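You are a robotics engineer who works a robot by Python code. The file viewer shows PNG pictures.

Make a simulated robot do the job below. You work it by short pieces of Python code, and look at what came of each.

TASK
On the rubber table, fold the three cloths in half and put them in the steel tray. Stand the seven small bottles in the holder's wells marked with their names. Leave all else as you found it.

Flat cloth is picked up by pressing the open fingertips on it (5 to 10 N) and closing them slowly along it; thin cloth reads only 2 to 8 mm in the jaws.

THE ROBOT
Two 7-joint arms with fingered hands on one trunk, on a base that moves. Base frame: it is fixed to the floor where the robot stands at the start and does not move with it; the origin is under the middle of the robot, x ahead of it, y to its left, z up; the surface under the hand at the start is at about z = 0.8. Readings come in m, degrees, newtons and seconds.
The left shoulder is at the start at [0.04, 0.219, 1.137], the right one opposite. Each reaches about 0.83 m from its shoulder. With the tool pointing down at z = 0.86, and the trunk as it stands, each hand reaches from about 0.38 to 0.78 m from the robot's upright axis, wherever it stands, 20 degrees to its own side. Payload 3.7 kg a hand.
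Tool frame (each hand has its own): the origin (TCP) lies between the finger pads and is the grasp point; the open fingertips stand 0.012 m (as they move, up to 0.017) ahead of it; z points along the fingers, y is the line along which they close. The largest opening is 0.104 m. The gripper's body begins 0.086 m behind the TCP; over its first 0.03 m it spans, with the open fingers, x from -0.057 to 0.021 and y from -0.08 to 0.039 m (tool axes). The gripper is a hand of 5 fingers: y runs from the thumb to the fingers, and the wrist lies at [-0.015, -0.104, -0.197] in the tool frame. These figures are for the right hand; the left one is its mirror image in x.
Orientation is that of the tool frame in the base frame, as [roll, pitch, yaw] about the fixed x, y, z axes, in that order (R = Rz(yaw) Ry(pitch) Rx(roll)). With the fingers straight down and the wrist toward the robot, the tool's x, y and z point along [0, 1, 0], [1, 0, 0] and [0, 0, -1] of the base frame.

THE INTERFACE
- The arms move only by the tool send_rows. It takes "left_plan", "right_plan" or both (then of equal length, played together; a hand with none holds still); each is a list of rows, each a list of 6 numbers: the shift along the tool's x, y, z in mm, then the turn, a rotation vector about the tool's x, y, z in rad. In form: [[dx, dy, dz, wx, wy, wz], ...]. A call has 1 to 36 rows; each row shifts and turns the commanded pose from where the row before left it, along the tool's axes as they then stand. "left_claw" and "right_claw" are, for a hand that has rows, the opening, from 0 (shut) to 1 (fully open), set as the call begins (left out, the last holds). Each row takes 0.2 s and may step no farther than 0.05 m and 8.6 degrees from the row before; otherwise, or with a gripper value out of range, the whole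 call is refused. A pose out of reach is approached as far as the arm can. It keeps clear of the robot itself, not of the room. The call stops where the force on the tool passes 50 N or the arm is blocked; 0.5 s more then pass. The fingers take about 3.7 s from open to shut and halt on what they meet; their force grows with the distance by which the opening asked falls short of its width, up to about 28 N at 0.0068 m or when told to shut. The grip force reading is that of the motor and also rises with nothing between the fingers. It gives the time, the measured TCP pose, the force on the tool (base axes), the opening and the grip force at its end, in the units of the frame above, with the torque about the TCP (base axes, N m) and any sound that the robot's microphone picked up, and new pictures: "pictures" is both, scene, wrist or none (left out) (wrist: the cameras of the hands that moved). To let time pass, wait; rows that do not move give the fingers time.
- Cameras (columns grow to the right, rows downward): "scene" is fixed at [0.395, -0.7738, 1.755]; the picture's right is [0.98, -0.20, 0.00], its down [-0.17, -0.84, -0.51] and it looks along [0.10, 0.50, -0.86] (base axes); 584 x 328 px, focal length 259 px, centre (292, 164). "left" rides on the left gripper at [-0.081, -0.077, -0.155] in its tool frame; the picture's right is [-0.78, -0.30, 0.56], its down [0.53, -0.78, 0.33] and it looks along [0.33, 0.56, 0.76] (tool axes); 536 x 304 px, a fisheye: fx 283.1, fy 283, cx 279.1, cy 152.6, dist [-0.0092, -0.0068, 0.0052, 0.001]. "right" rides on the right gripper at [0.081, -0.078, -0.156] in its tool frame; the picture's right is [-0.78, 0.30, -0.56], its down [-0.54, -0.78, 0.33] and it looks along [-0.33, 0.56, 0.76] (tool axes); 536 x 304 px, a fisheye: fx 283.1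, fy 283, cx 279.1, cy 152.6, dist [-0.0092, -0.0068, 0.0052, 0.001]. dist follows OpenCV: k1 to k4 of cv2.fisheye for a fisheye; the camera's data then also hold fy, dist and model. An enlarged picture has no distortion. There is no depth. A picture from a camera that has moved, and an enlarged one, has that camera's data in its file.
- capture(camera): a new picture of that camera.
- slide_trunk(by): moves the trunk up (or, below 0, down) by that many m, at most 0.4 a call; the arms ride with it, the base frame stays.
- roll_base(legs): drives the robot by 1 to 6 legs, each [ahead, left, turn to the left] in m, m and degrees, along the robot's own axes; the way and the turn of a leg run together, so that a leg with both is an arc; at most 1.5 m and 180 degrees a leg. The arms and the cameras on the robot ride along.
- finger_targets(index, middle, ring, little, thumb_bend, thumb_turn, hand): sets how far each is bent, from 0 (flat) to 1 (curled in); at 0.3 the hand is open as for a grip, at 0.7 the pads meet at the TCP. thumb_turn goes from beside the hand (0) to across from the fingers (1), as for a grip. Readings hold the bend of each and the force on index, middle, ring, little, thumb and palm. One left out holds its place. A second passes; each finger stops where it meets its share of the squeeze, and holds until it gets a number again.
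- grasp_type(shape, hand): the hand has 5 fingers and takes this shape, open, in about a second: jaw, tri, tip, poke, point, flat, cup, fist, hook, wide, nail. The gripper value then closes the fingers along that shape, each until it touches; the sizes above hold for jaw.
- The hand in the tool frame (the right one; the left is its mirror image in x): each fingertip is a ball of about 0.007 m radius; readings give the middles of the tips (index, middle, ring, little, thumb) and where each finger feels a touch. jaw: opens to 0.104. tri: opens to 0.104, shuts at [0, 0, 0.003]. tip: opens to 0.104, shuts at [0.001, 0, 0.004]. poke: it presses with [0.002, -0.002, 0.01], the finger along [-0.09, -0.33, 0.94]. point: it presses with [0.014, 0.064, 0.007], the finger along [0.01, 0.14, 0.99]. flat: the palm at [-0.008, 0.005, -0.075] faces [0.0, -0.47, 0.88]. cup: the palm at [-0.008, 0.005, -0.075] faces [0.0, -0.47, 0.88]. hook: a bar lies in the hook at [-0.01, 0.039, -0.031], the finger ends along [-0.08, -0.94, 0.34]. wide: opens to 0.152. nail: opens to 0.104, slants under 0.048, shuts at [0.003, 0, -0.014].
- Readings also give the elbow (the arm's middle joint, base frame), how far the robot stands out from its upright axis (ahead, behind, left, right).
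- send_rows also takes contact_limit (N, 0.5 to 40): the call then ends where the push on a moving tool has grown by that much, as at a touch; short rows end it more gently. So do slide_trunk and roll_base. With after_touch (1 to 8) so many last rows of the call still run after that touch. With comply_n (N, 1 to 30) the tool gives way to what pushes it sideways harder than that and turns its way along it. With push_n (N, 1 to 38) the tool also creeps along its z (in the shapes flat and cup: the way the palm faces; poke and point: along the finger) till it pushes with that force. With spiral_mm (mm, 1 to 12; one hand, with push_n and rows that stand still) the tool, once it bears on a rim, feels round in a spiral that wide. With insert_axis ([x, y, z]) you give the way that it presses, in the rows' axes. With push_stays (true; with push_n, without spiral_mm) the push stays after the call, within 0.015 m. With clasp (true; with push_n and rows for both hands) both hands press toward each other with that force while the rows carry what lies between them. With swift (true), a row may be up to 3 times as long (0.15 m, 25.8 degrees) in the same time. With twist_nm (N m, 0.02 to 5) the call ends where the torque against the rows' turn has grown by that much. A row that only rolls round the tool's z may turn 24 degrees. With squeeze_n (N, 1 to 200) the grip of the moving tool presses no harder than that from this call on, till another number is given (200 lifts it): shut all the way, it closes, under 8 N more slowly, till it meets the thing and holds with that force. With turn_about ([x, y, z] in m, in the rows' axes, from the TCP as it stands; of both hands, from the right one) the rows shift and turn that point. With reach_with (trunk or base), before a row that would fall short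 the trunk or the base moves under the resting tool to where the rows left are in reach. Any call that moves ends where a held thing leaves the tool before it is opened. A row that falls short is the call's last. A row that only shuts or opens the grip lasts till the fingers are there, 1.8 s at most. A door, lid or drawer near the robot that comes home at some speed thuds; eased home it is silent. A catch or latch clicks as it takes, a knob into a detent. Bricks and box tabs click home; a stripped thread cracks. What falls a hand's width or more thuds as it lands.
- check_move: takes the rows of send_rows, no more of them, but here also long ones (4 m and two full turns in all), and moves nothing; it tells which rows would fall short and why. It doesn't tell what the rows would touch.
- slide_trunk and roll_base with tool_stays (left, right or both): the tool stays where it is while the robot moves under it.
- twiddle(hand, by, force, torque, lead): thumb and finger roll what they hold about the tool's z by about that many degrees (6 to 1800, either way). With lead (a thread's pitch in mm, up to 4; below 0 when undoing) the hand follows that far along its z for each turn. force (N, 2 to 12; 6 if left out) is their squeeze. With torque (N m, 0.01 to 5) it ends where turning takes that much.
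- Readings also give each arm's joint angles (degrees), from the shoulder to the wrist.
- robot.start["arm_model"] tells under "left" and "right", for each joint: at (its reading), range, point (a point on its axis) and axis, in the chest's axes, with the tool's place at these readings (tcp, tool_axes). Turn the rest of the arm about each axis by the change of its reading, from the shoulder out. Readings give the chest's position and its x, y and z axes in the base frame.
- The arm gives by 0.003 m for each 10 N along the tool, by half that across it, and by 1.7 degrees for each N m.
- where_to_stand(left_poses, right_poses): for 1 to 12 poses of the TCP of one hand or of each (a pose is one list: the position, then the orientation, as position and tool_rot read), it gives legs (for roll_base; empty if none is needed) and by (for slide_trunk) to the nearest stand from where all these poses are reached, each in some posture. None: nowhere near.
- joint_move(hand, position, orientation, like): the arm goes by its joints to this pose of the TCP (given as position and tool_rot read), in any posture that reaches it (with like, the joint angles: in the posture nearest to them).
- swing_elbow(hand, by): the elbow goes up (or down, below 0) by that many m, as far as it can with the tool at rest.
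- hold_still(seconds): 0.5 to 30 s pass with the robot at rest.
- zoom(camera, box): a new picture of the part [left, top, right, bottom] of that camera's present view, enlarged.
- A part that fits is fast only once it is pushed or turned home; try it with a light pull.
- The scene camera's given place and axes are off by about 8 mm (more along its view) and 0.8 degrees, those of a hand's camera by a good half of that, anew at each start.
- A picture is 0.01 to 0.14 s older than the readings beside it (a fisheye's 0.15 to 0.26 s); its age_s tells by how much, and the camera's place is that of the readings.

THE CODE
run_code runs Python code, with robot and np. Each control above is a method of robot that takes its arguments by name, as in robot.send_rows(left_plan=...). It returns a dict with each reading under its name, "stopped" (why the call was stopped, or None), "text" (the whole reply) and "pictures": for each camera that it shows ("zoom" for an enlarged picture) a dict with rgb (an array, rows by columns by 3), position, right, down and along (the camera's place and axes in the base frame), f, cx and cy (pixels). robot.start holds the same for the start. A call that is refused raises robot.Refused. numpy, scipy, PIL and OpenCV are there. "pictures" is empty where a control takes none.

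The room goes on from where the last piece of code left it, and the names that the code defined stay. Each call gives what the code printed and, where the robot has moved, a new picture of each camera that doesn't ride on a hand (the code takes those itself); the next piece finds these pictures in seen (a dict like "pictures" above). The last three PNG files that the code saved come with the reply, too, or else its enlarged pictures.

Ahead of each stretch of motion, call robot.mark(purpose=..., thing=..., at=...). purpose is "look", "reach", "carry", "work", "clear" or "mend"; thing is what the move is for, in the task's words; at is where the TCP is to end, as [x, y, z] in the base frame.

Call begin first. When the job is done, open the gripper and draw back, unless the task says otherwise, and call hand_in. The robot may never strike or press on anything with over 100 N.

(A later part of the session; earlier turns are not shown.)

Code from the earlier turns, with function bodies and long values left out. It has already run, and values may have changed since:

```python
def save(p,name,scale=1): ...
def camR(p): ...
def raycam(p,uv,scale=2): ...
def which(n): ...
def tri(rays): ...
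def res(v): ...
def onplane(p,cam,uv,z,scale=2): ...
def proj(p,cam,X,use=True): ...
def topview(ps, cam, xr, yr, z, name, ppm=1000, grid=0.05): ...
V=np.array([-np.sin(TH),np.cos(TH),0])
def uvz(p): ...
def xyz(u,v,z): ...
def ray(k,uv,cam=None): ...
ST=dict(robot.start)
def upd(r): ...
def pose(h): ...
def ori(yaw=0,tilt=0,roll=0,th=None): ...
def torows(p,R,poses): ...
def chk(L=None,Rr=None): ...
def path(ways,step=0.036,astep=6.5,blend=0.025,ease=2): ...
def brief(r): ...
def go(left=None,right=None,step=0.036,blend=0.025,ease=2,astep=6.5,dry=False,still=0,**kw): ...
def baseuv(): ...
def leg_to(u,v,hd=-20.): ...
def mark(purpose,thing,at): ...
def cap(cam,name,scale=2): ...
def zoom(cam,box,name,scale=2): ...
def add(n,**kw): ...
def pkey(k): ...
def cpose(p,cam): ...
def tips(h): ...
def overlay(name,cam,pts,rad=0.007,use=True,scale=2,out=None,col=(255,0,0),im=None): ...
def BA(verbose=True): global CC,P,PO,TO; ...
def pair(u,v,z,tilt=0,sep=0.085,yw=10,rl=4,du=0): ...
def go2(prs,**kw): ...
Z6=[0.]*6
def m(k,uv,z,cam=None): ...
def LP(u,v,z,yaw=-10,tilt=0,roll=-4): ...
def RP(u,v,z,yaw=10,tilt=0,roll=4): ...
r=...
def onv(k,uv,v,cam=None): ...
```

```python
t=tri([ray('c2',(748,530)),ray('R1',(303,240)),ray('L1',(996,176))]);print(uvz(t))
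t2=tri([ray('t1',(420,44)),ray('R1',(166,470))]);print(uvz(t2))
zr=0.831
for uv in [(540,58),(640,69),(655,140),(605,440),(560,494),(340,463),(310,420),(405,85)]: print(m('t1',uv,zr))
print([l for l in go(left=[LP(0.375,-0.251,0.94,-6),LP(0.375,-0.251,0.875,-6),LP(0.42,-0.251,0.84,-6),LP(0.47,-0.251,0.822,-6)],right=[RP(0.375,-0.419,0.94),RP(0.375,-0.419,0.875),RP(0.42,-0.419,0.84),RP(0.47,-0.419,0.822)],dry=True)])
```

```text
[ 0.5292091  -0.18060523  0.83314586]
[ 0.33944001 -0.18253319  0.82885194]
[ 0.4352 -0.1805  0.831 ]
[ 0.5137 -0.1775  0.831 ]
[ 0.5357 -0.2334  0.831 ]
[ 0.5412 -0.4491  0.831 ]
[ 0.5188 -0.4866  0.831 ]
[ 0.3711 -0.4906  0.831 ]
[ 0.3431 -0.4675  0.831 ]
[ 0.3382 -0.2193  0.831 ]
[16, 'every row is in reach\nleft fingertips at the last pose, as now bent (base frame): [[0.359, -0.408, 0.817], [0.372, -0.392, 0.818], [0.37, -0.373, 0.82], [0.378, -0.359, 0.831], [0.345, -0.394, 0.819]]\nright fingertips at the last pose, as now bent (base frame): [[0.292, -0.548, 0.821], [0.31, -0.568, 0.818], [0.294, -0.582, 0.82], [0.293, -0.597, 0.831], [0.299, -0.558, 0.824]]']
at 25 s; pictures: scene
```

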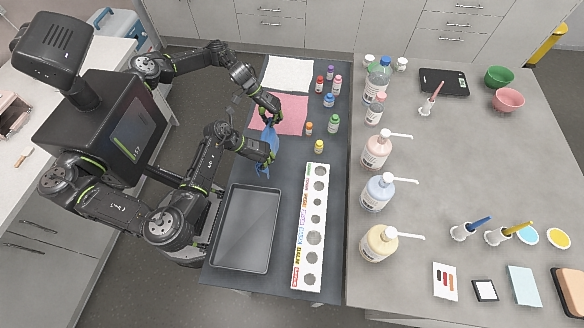

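```python
TV=-0.3345
def B2(u,z,v=None,s=0.084,yl=-6,yr=10,tilt=0):
    v=TV if v is None else v
    return LP(u-0.0017,v+s,z,yl,tilt),RP(u+0.0017,v-s,z,yr,tilt)
mark('carry','blue cloth',xyz(0.472,TV,0.825))
r=go2([B2(0.39,0.95,TV+0.03),B2(0.375,0.93),B2(0.378,0.872)],step=0.03)
cap('left','La');cap('right','Ra');zoom('scene',[195,165,305,280],'sa')
```

```text
t=28.2 stopped=None
 left uvz=[ 0.378  -0.2532  0.8716] rot=[180.0, 3.9, 63.8] F(uvz)=[ 0.4 -2.3  0.1] w=0.0019 g=19.8 ff=[0.1, 0.0, 0.0, 0.0, 0.1, 0.1]
 right uvz=[ 0.3769 -0.421   0.8715] rot=[180.0, -4.1, 79.9] F(uvz)=[ 0.2  2.2 -0.3] w=0.0046 g=28.4 ff=[0.2, 0.1, 0.0, 0.0, 0.1, 0.0]
at 28 s; pictures: scene, La.png, Ra.png, sa.png
```

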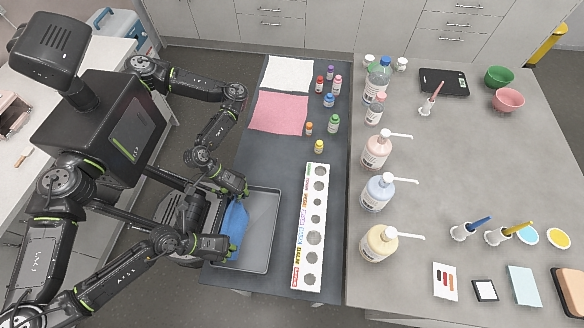

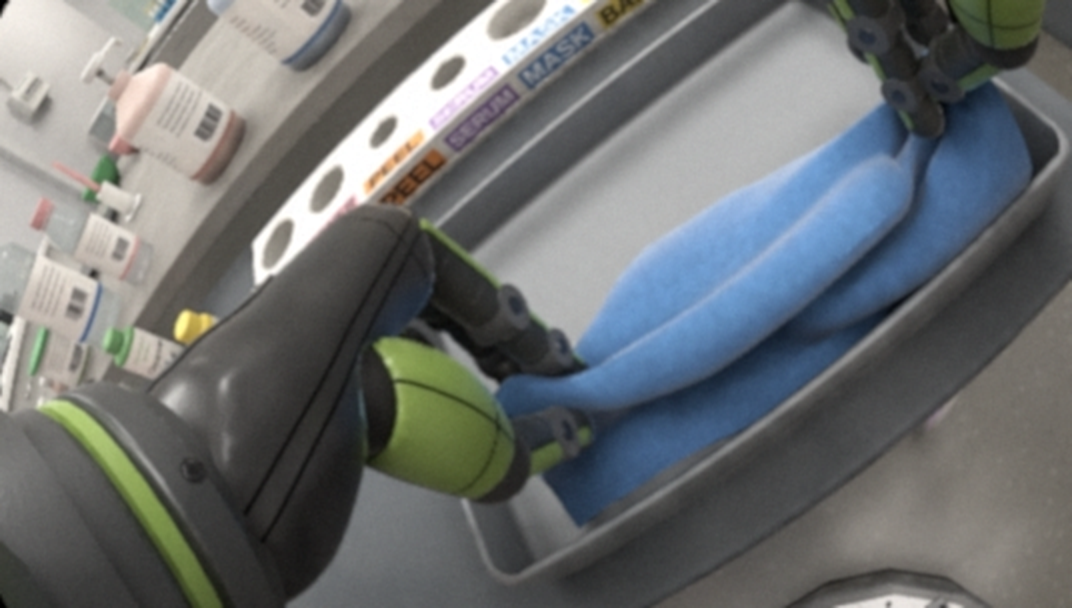

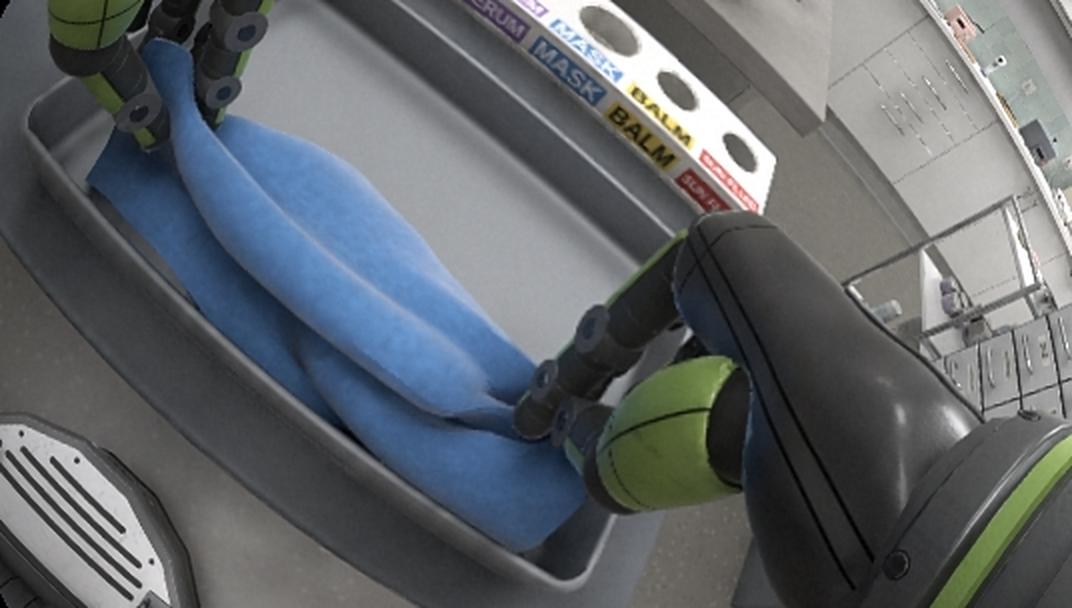

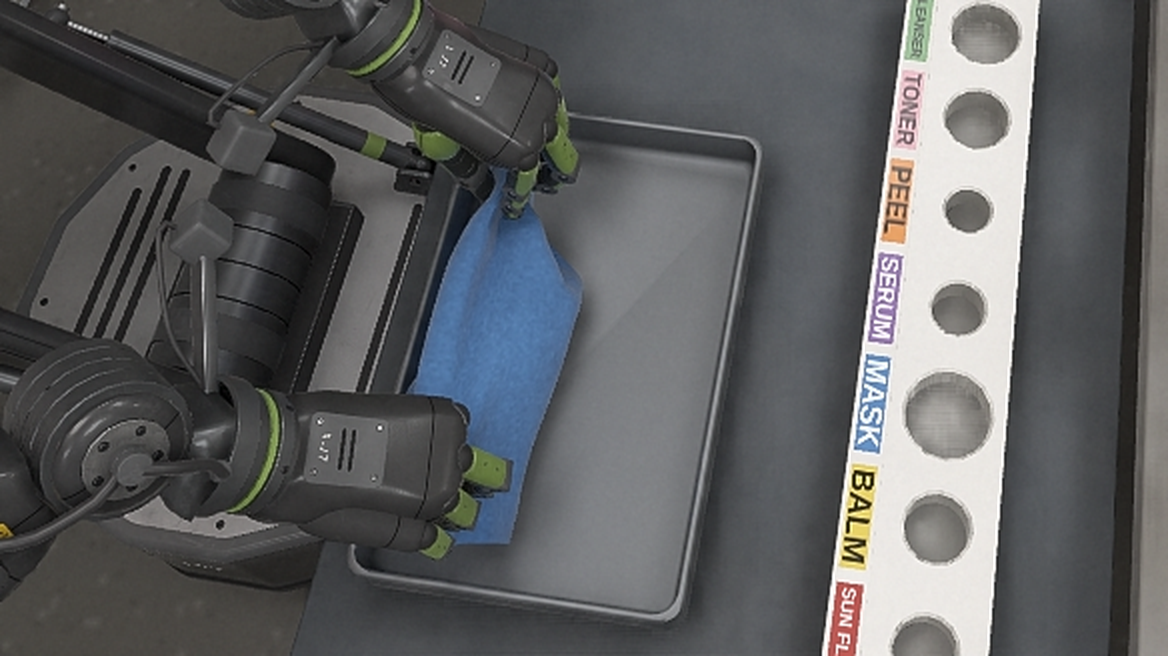

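```python
for uv in [(581,295),(545,420),(512,543)]: print([m('sa',uv,z,'scene') for z in (0.8,0.82)])
print(uvz(tri([ray('La',(581,525)),ray('Ra',(88,178))])))
zoom('scene',[215,190,262,265],'s9');zoom('left',[270,30,536,270],'l9');zoom('right',[30,20,300,290],'r9')
```

```text
[array([ 0.4314, -0.2947,  0.8   ]), array([ 0.4357, -0.3011,  0.82  ])]
[array([ 0.4284, -0.379 ,  0.8   ]), array([ 0.4327, -0.3836,  0.82  ])]
[array([ 0.4271, -0.4549,  0.8   ]), array([ 0.4315, -0.4579,  0.82  ])]
[ 0.34328944 -0.22825606  0.83763682]
at 28 s; pictures: s9.png, l9.png, r9.png
```

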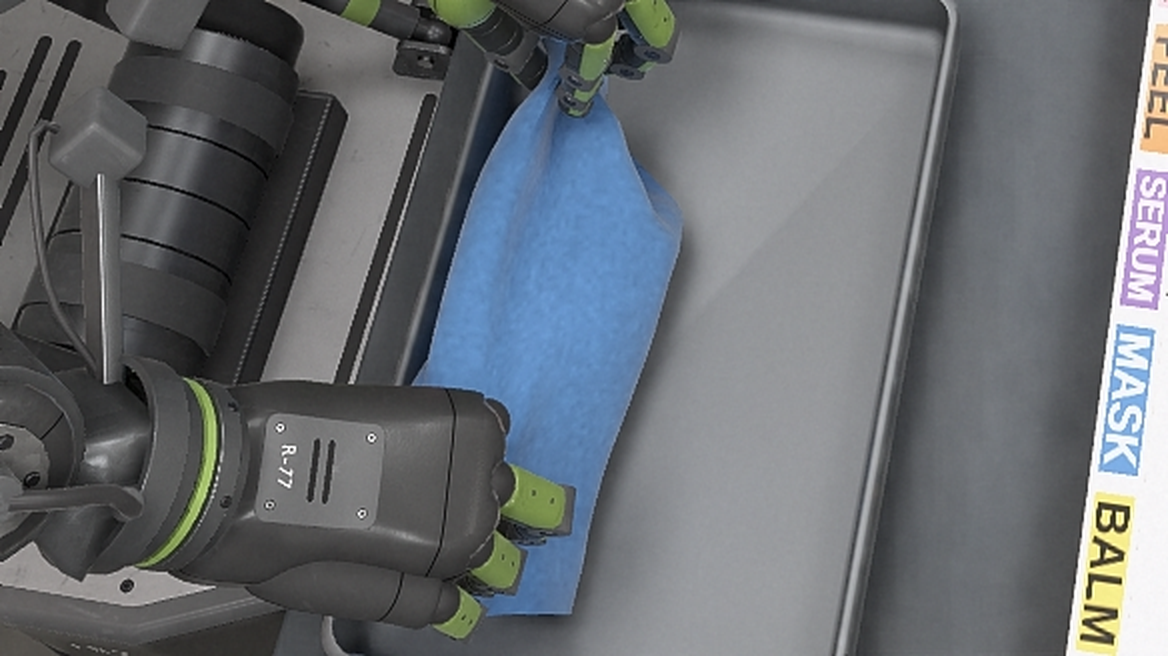

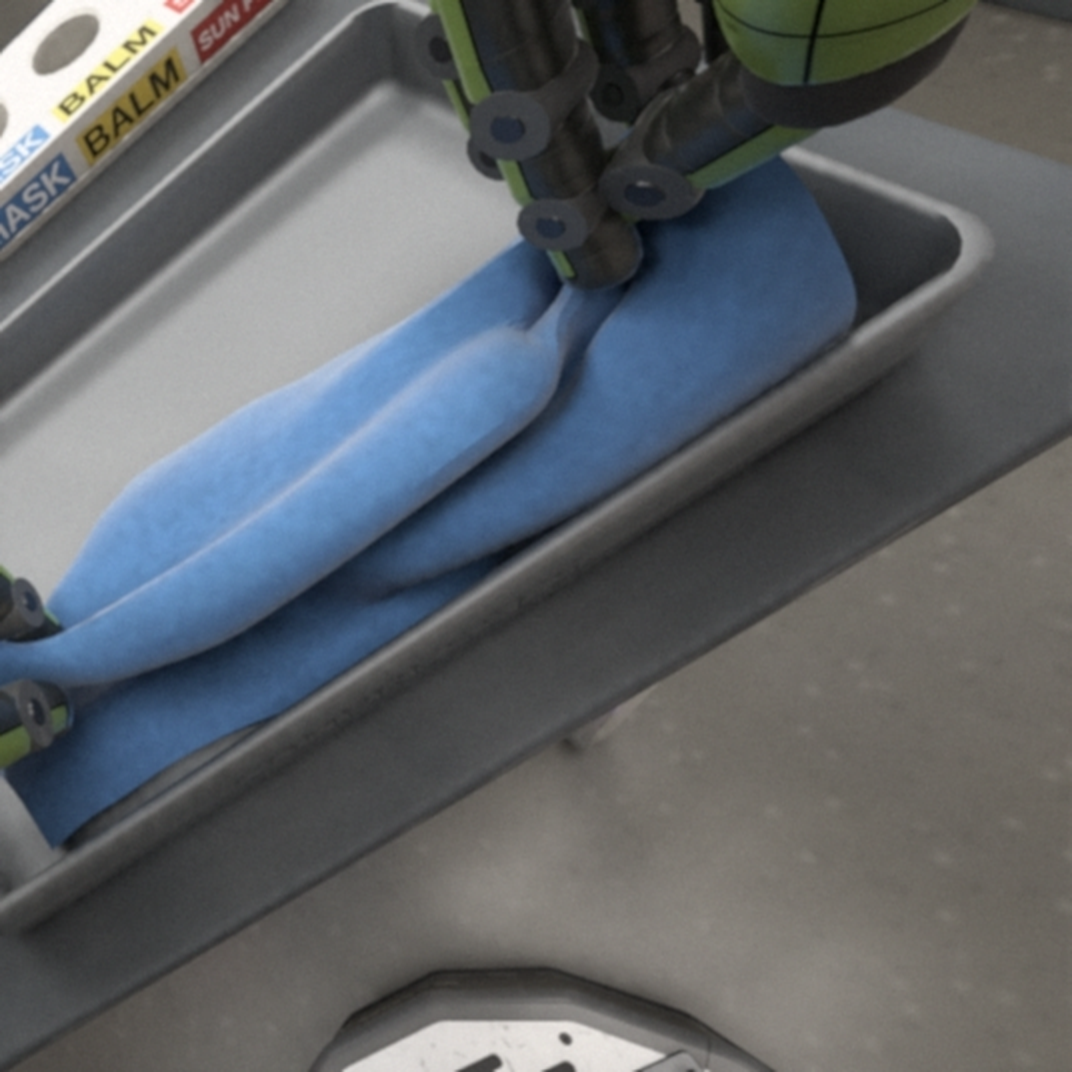

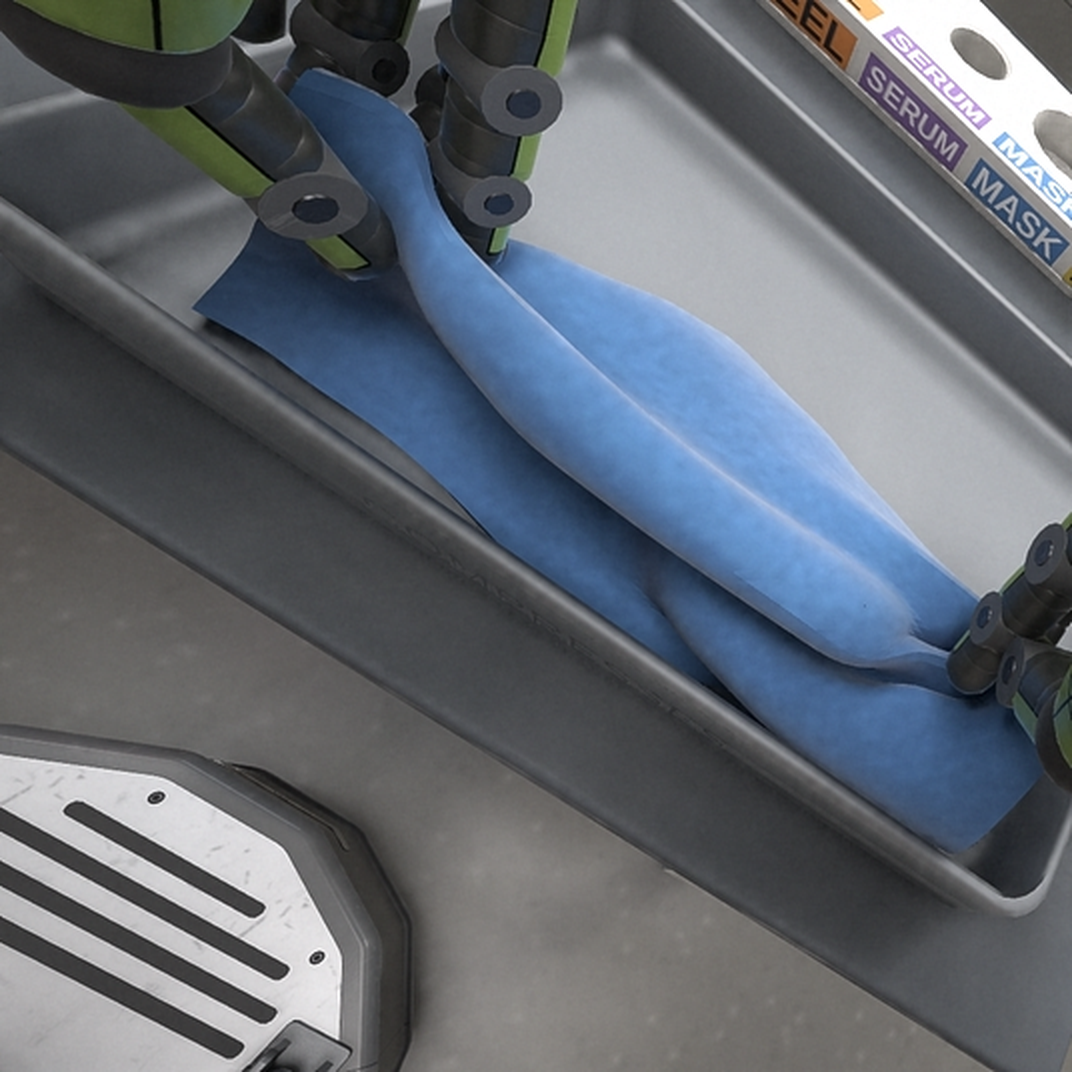

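```python
r=go2([B2(0.43,0.868)],step=0.015)
zoom('scene',[215,185,285,265],'s9');zoom('left',[250,30,536,290],'l9');zoom('right',[10,20,300,304],'r9')
```

```text
t=29.7 stopped=None
 left uvz=[ 0.4313 -0.2511  0.8687] rot=[180.0, 3.8, 63.8] F(uvz)=[ 0.2 -2.3  0.2] w=0.0019 g=20.1 ff=[0.0, 0.0, 0.1, 0.0, 0.0, 0.0]
 right uvz=[ 0.4286 -0.4198  0.8667] rot=[-179.9, -3.7, 80.4] F(uvz)=[-0.3  1.9 -0.2] w=0.0046 g=27.6 ff=[0.0, 0.0, 0.0, 0.0, 0.0, 0.1]
at 30 s; pictures: scene, s9.png, l9.png, r9.png
```

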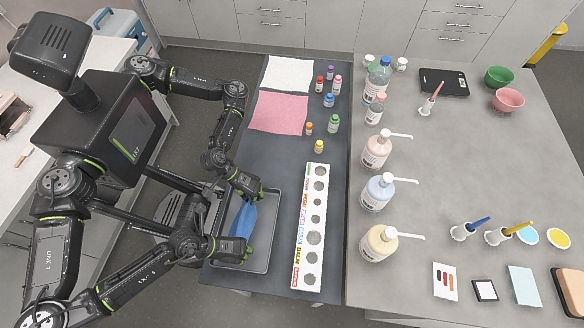

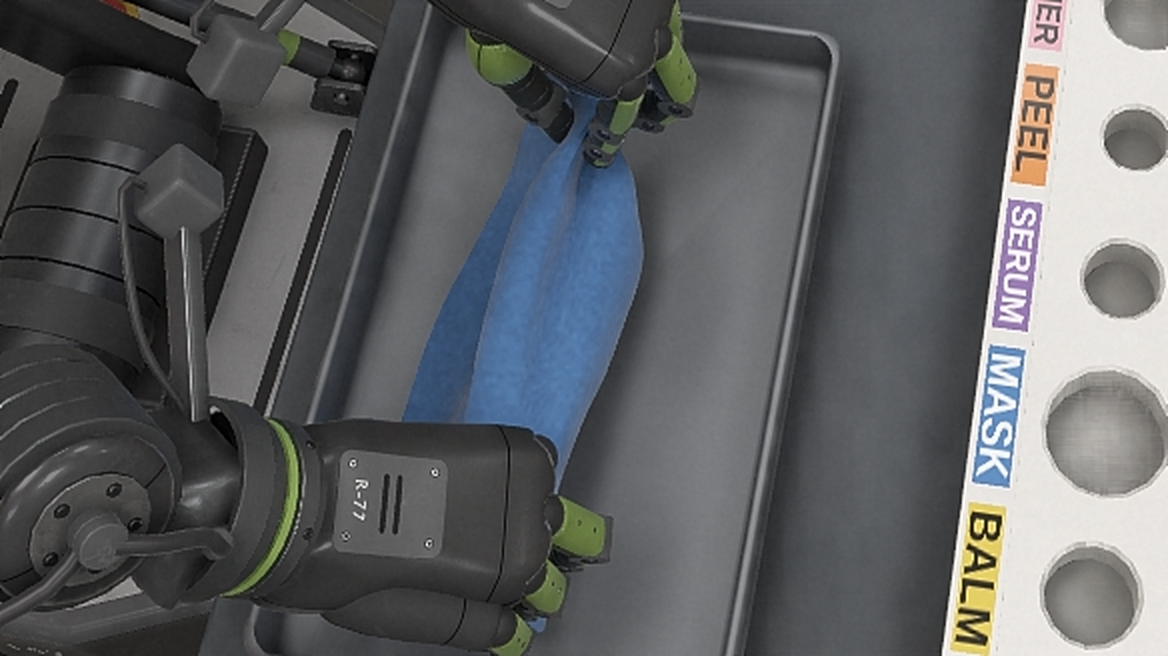

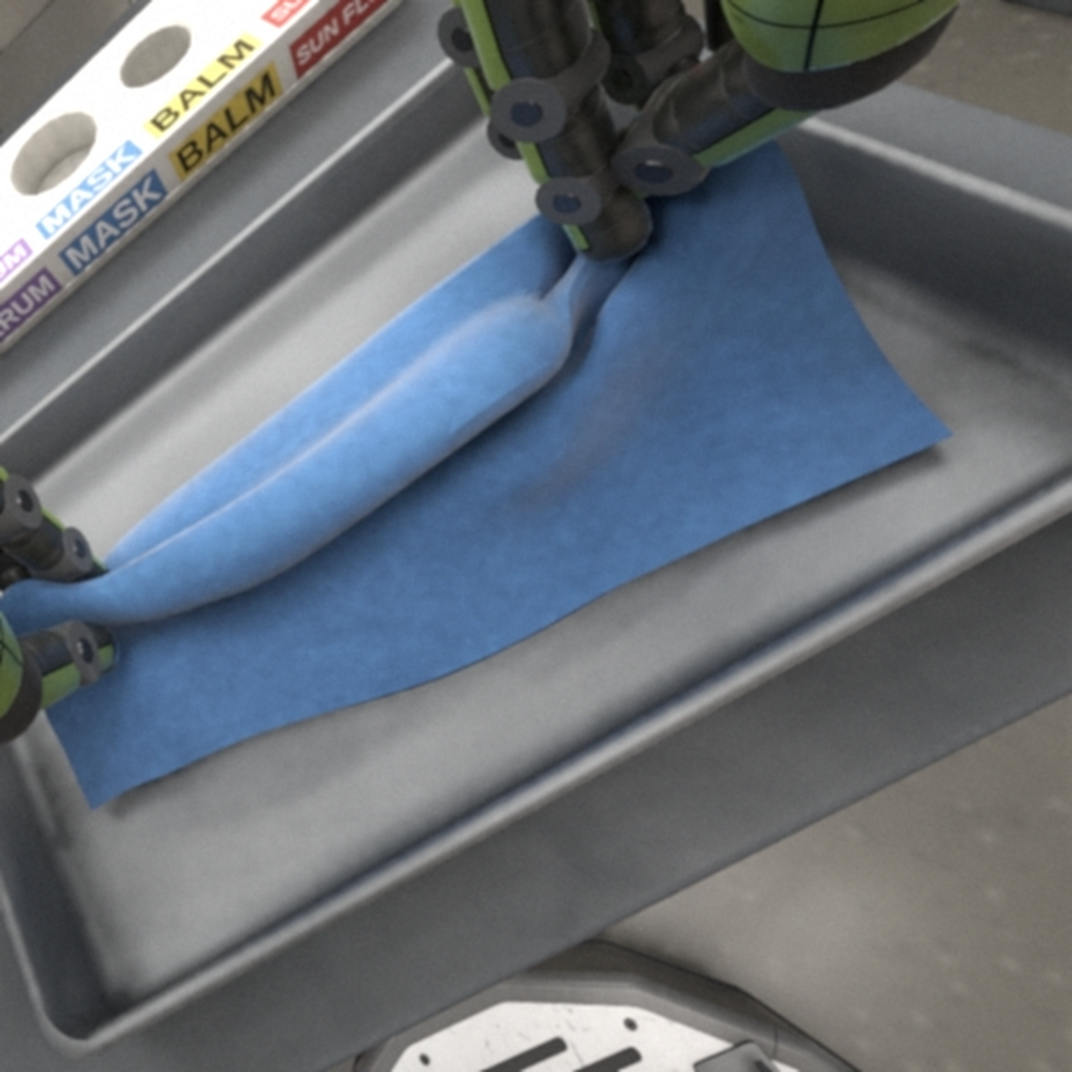

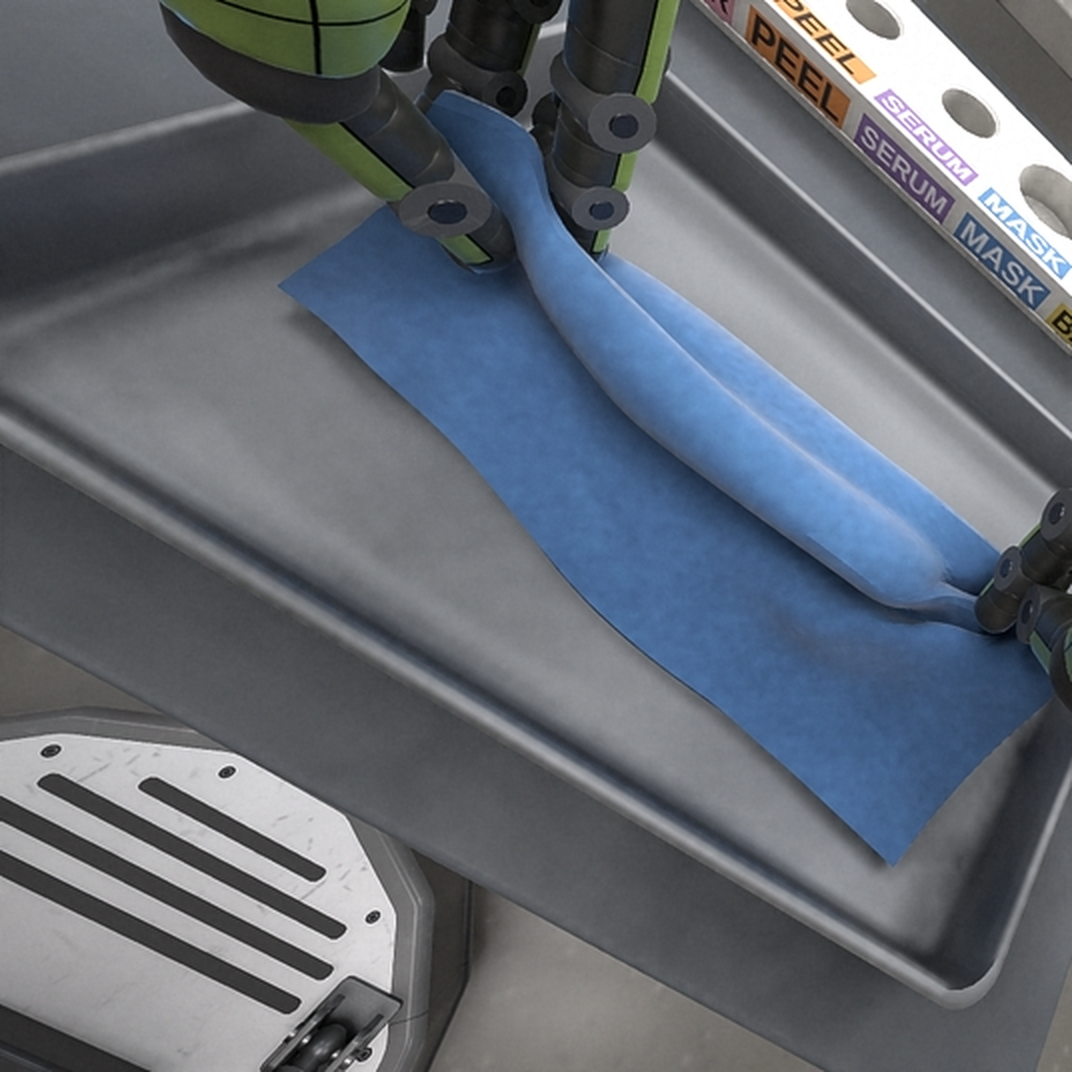

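```python
w=[B2(0.41,0.905),B2(0.335,0.905),B2(0.335,0.875),B2(0.36,0.868)]
print(go2(w,dry=True,step=0.025,blend=0.012)[1][:200])
```

```text
every row is in reach
left fingertips at the last pose, as now bent (base frame): [[0.256, -0.369, 0.864], [0.269, -0.352, 0.865], [0.267, -0.333, 0.867], [0.274, -0.32, 0.878], [0.242, -0.355, 0.866]
at 30 s; pictures: scene
```

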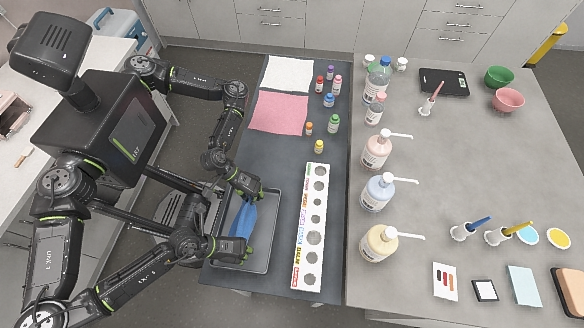

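```python
mark('mend','blue cloth',xyz(0.335,TV,0.876))
r=go2([B2(0.42,0.925),B2(0.335,0.928),B2(0.335,0.89)],step=0.028,blend=0.012)
zoom('scene',[200,185,270,265],'s9');zoom('left',[250,30,536,290],'l9');zoom('right',[10,20,300,304],'r9')
print(ST['left_elbow'],ST['right_elbow'],ST['stands out'])
```

```text
t=32.8 stopped=None
 left uvz=[ 0.336  -0.2498  0.8908] rot=[-180.0, 4.0, 64.3] F(uvz)=[-0.  -1.1  0.4] w=0.0019 g=19.7 ff=[0.0, 0.0, 0.0, 0.0, 0.1, 0.0]
 right uvz=[ 0.3338 -0.4168  0.8887] rot=[-179.9, -4.2, 79.9] F(uvz)=[-0.4  1.1 -0.4] w=0.0046 g=27.8 ff=[0.0, 0.0, 0.0, 0.1, 0.0, 0.0]
[0.3249, -0.044, 1.065] [-0.1732, -0.6842, 1.126] [0.42, 0.36, 0.3, 0.6]
at 33 s; pictures: scene, s9.png, l9.png, r9.png
```

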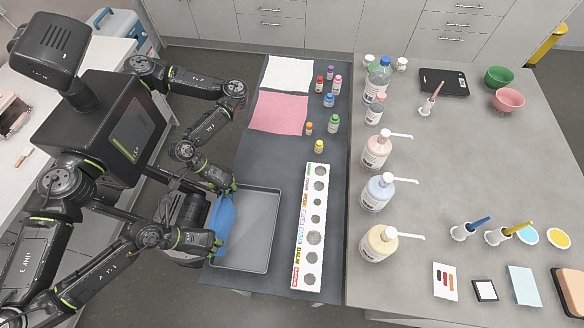

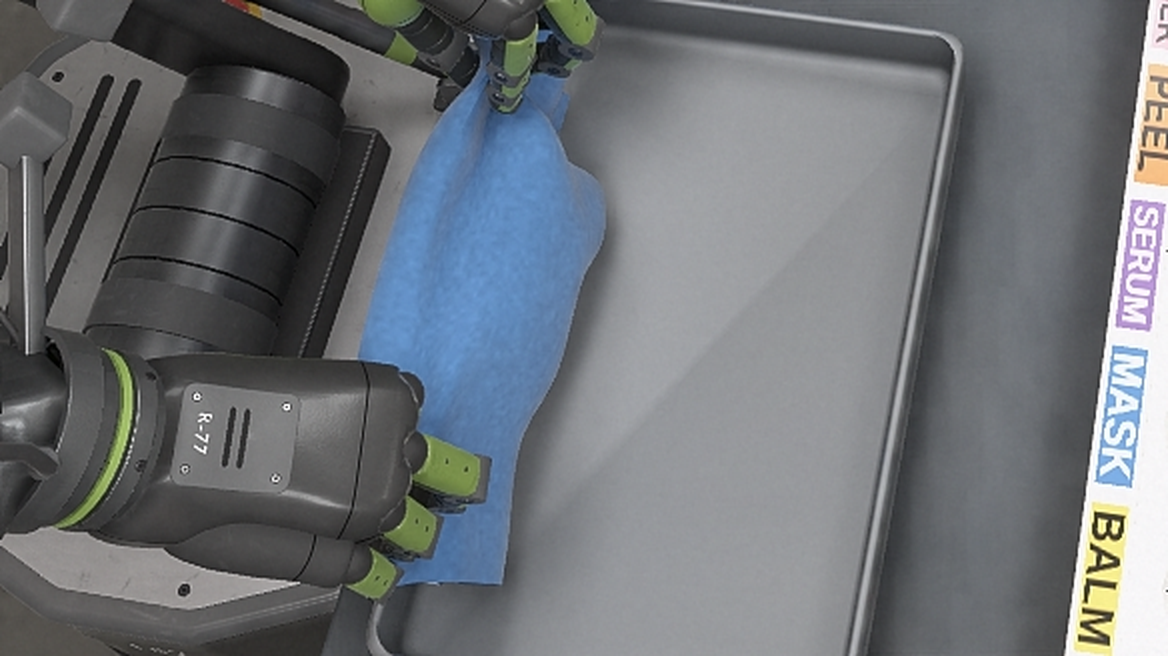

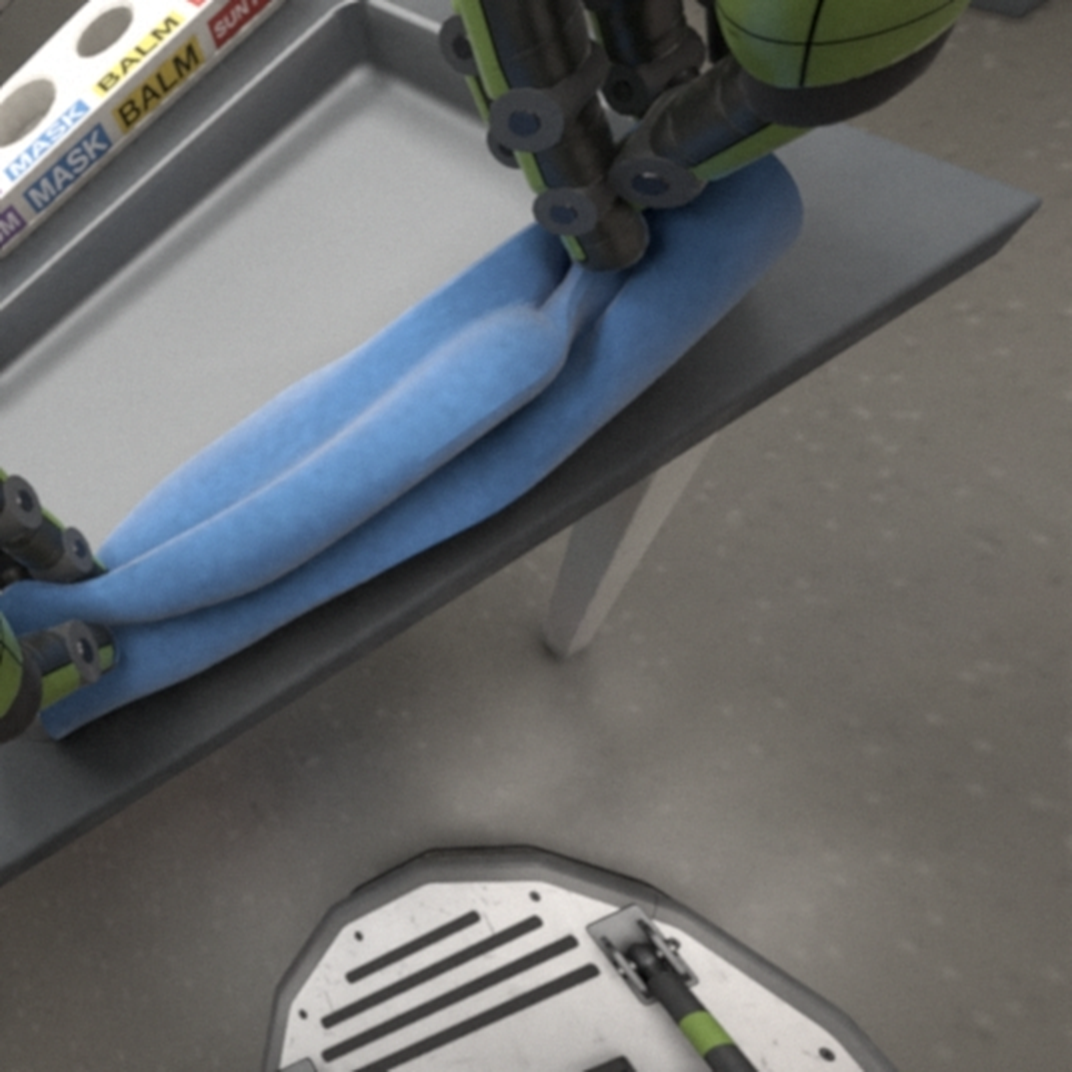

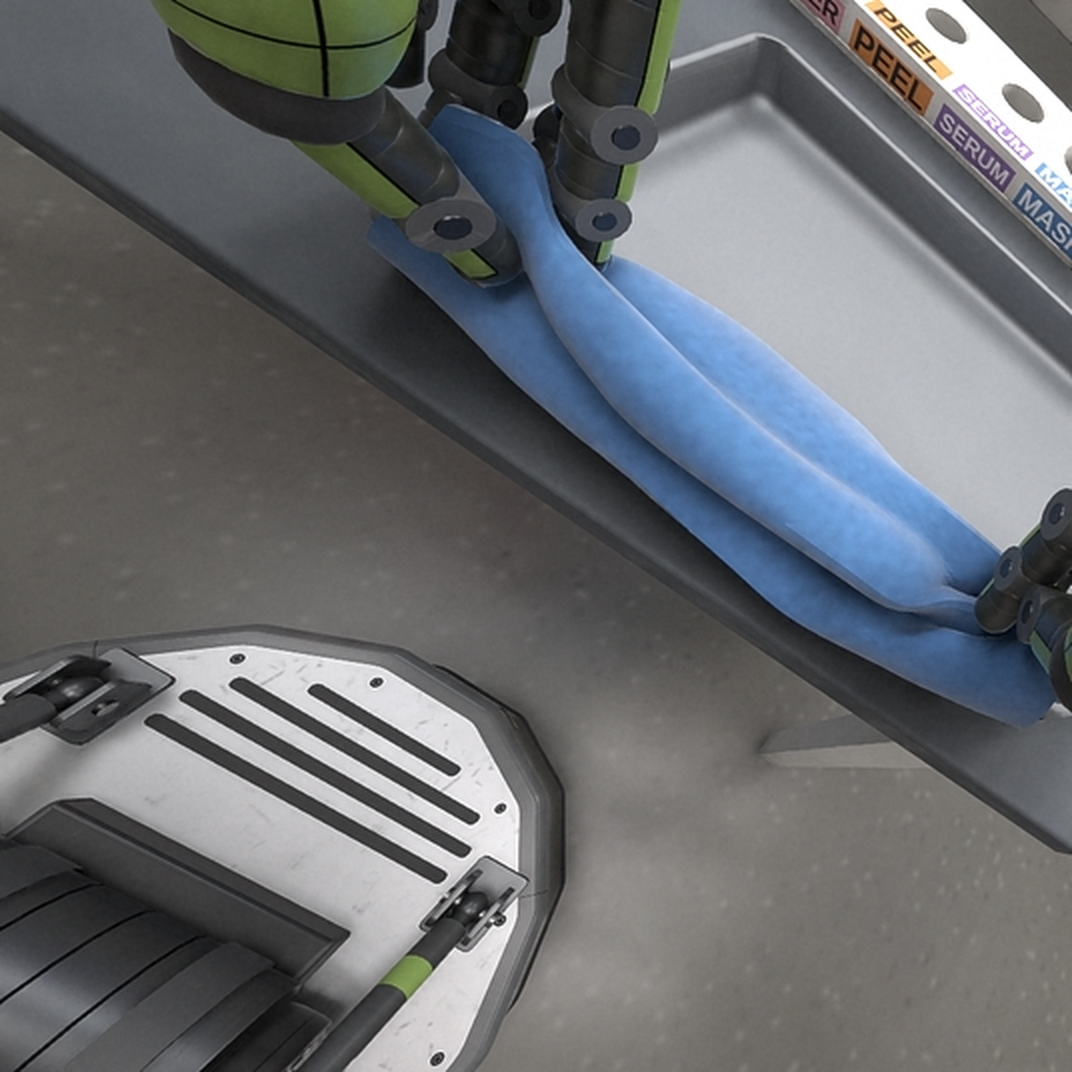

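```python
mark('carry','blue cloth',xyz(0.475,TV,0.825))
r=go2([B2(0.342,0.873),B2(0.425,0.866),B2(0.462,0.842)],step=0.016,blend=0.01)
zoom('scene',[215,185,285,265],'s9');zoom('left',[250,30,536,290],'l9');zoom('right',[10,20,300,304],'r9')
```

```text
t=35.5 stopped=None
 left uvz=[ 0.4623 -0.2513  0.8422] rot=[-179.9, 4.2, 63.8] F(uvz)=[ 0.1 -2.2  0.1] w=0.0019 g=20.4 ff=[0.1, 0.0, 0.0, 0.0, 0.1, 0.0]
 right uvz=[ 0.4605 -0.419   0.8409] rot=[179.9, -3.9, 80.0] F(uvz)=[-0.3  1.6 -0.4] w=0.0046 g=28.0 ff=[0.0, 0.0, 0.0, 0.1, 0.0, 0.0]
at 36 s; pictures: scene, s9.png, l9.png, r9.png
```

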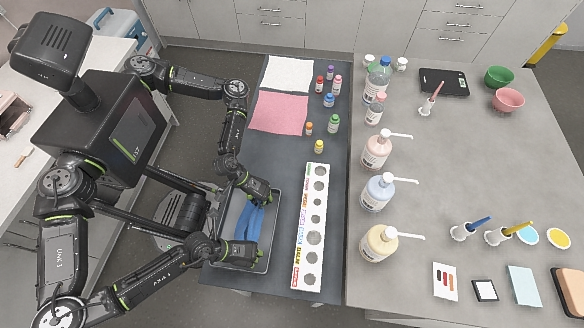

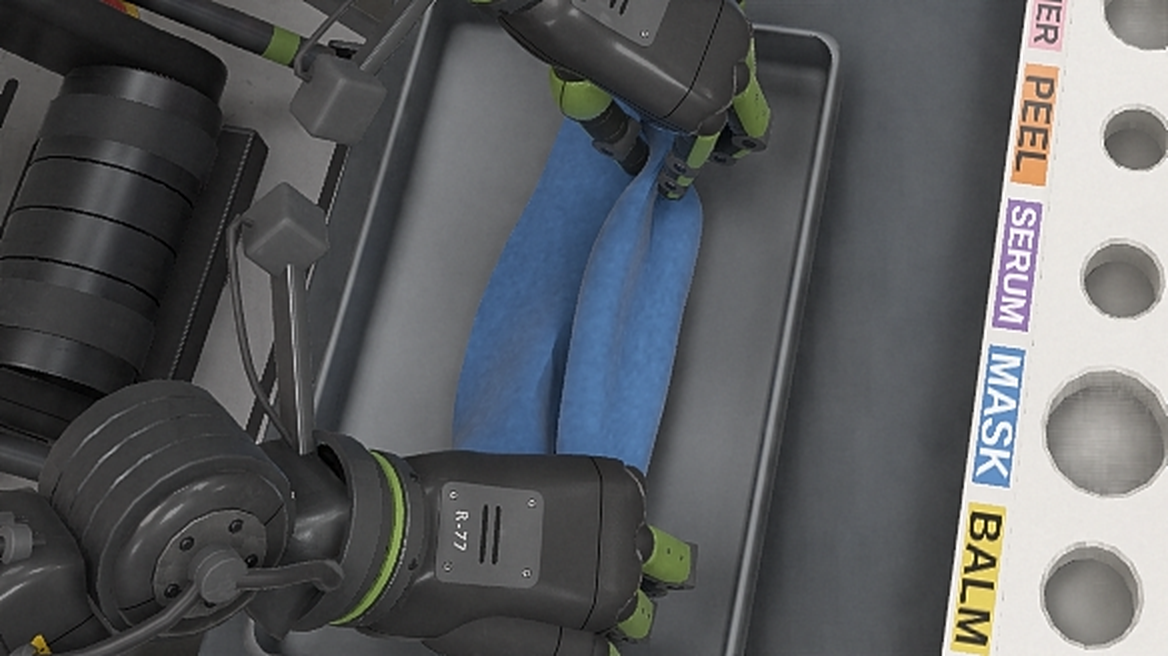

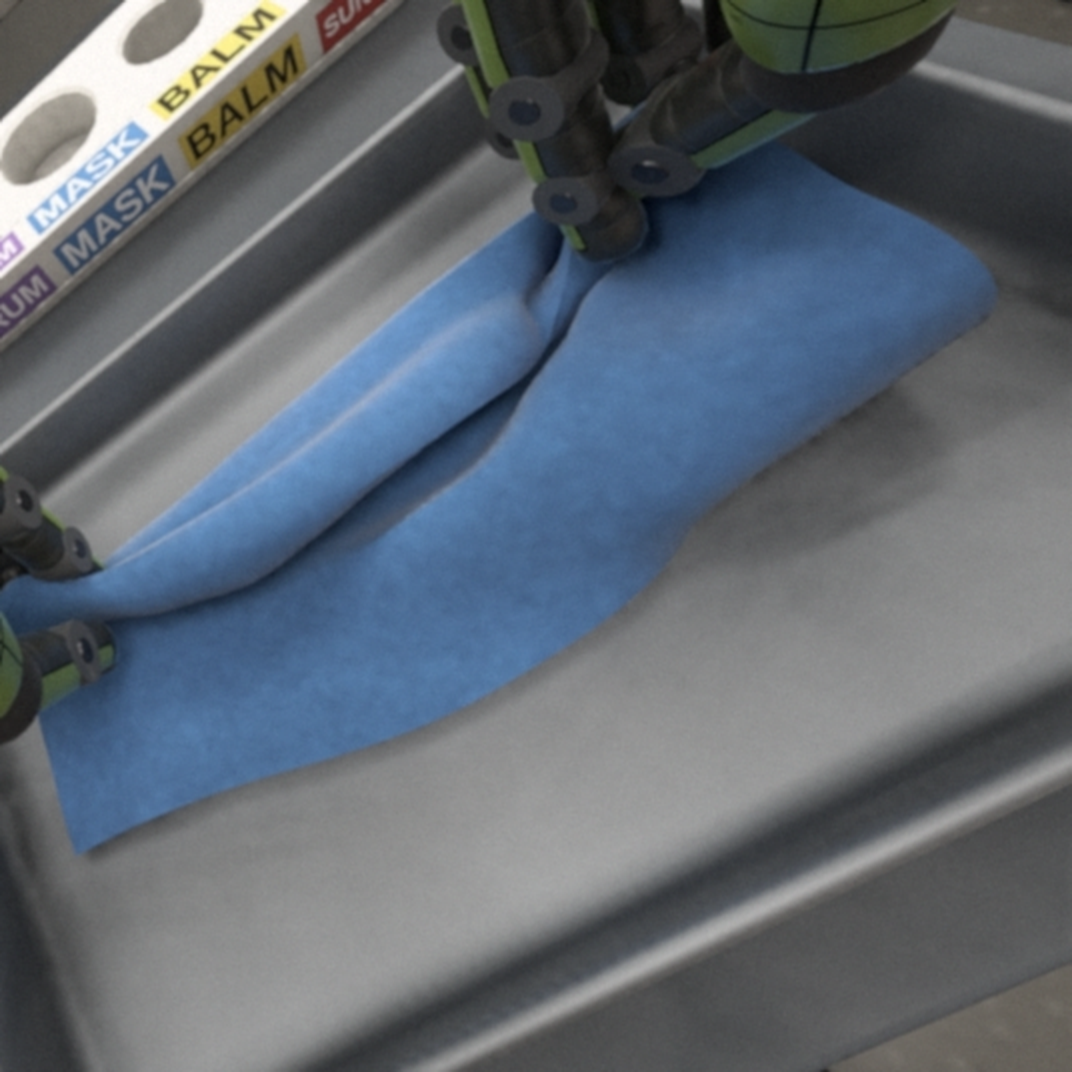

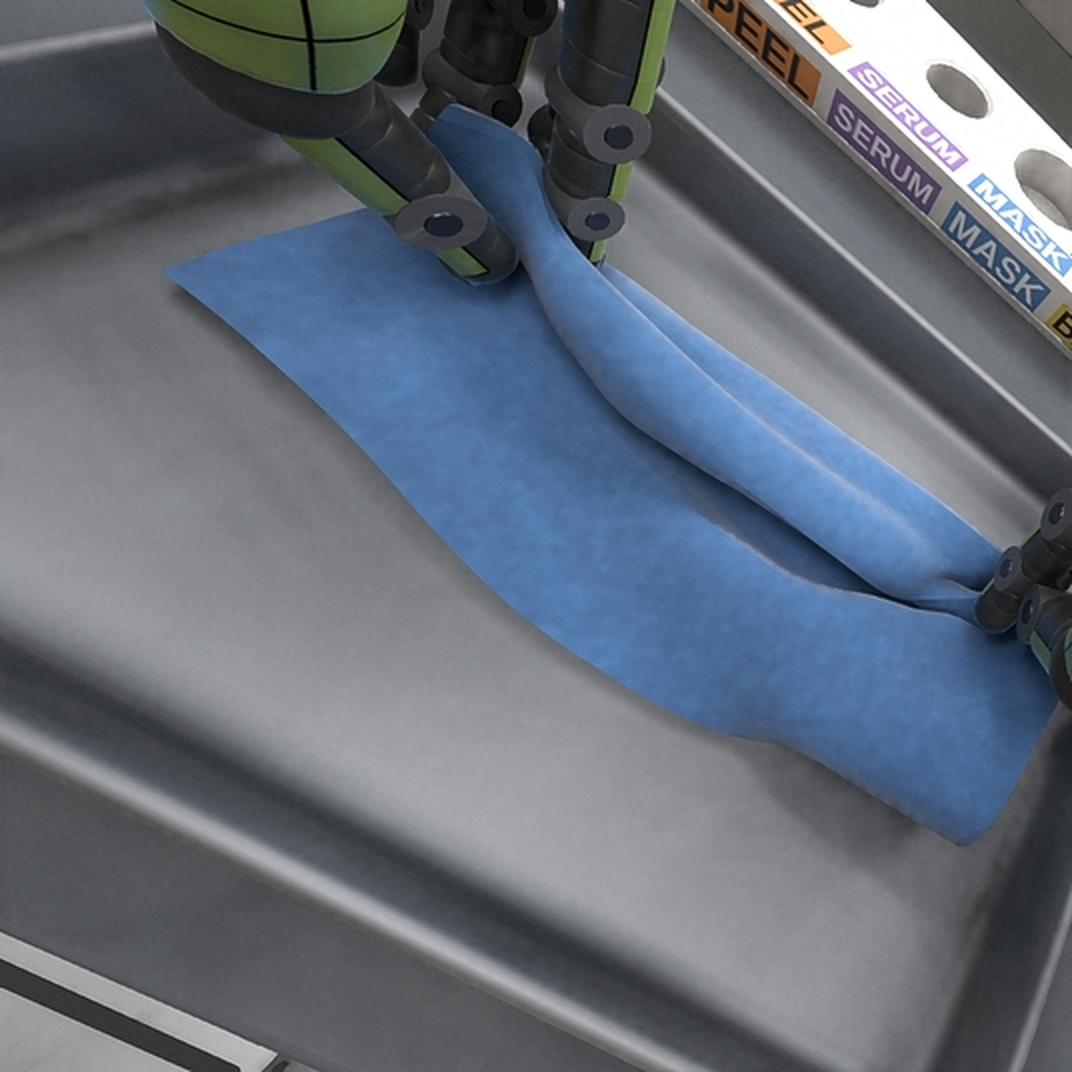

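```python
print('corner L',uvz(tri([ray('l9',(78,854)),ray('r9',(163,272))])))
print('right bulge',uvz(tri([ray('l9',(995,295)),ray('r9',(965,845))])))
for uv in [(563,118),(500,250),(455,420),(700,220),(660,420)]: print(uv,m('s9',uv,0.805,'scene'),m('s9',uv,0.825,'scene'))
for uv in [(300,390),(500,595),(700,725)]: print(uv,m('r9',uv,0.803))
zoom('left',[400,0,536,170],'l8');zoom('scene',[232,235,262,272],'s8')
```

```text
corner L [ 0.4060845  -0.21934202  0.82776051]
right bulge [ 0.40126494 -0.4359262   0.84502086]
(563, 118) [ 0.4079 -0.2288  0.805 ] [ 0.4127 -0.2366  0.825 ]
(500, 250) [ 0.395  -0.2974  0.805 ] [ 0.4    -0.3037  0.825 ]
(455, 420) [ 0.3953 -0.3767  0.805 ] [ 0.4004 -0.3813  0.825 ]
(700, 220) [ 0.4832 -0.2686  0.805 ] [ 0.4864 -0.2755  0.825 ]
(660, 420) [ 0.4851 -0.3625  0.805 ] [ 0.4883 -0.3674  0.825 ]
(300, 390) [ 0.4029 -0.2392  0.803 ]
(500, 595) [ 0.3903 -0.3076  0.803 ]
(700, 725) [ 0.3909 -0.3681  0.803 ]
at 36 s; pictures: l8.png, s8.png
```

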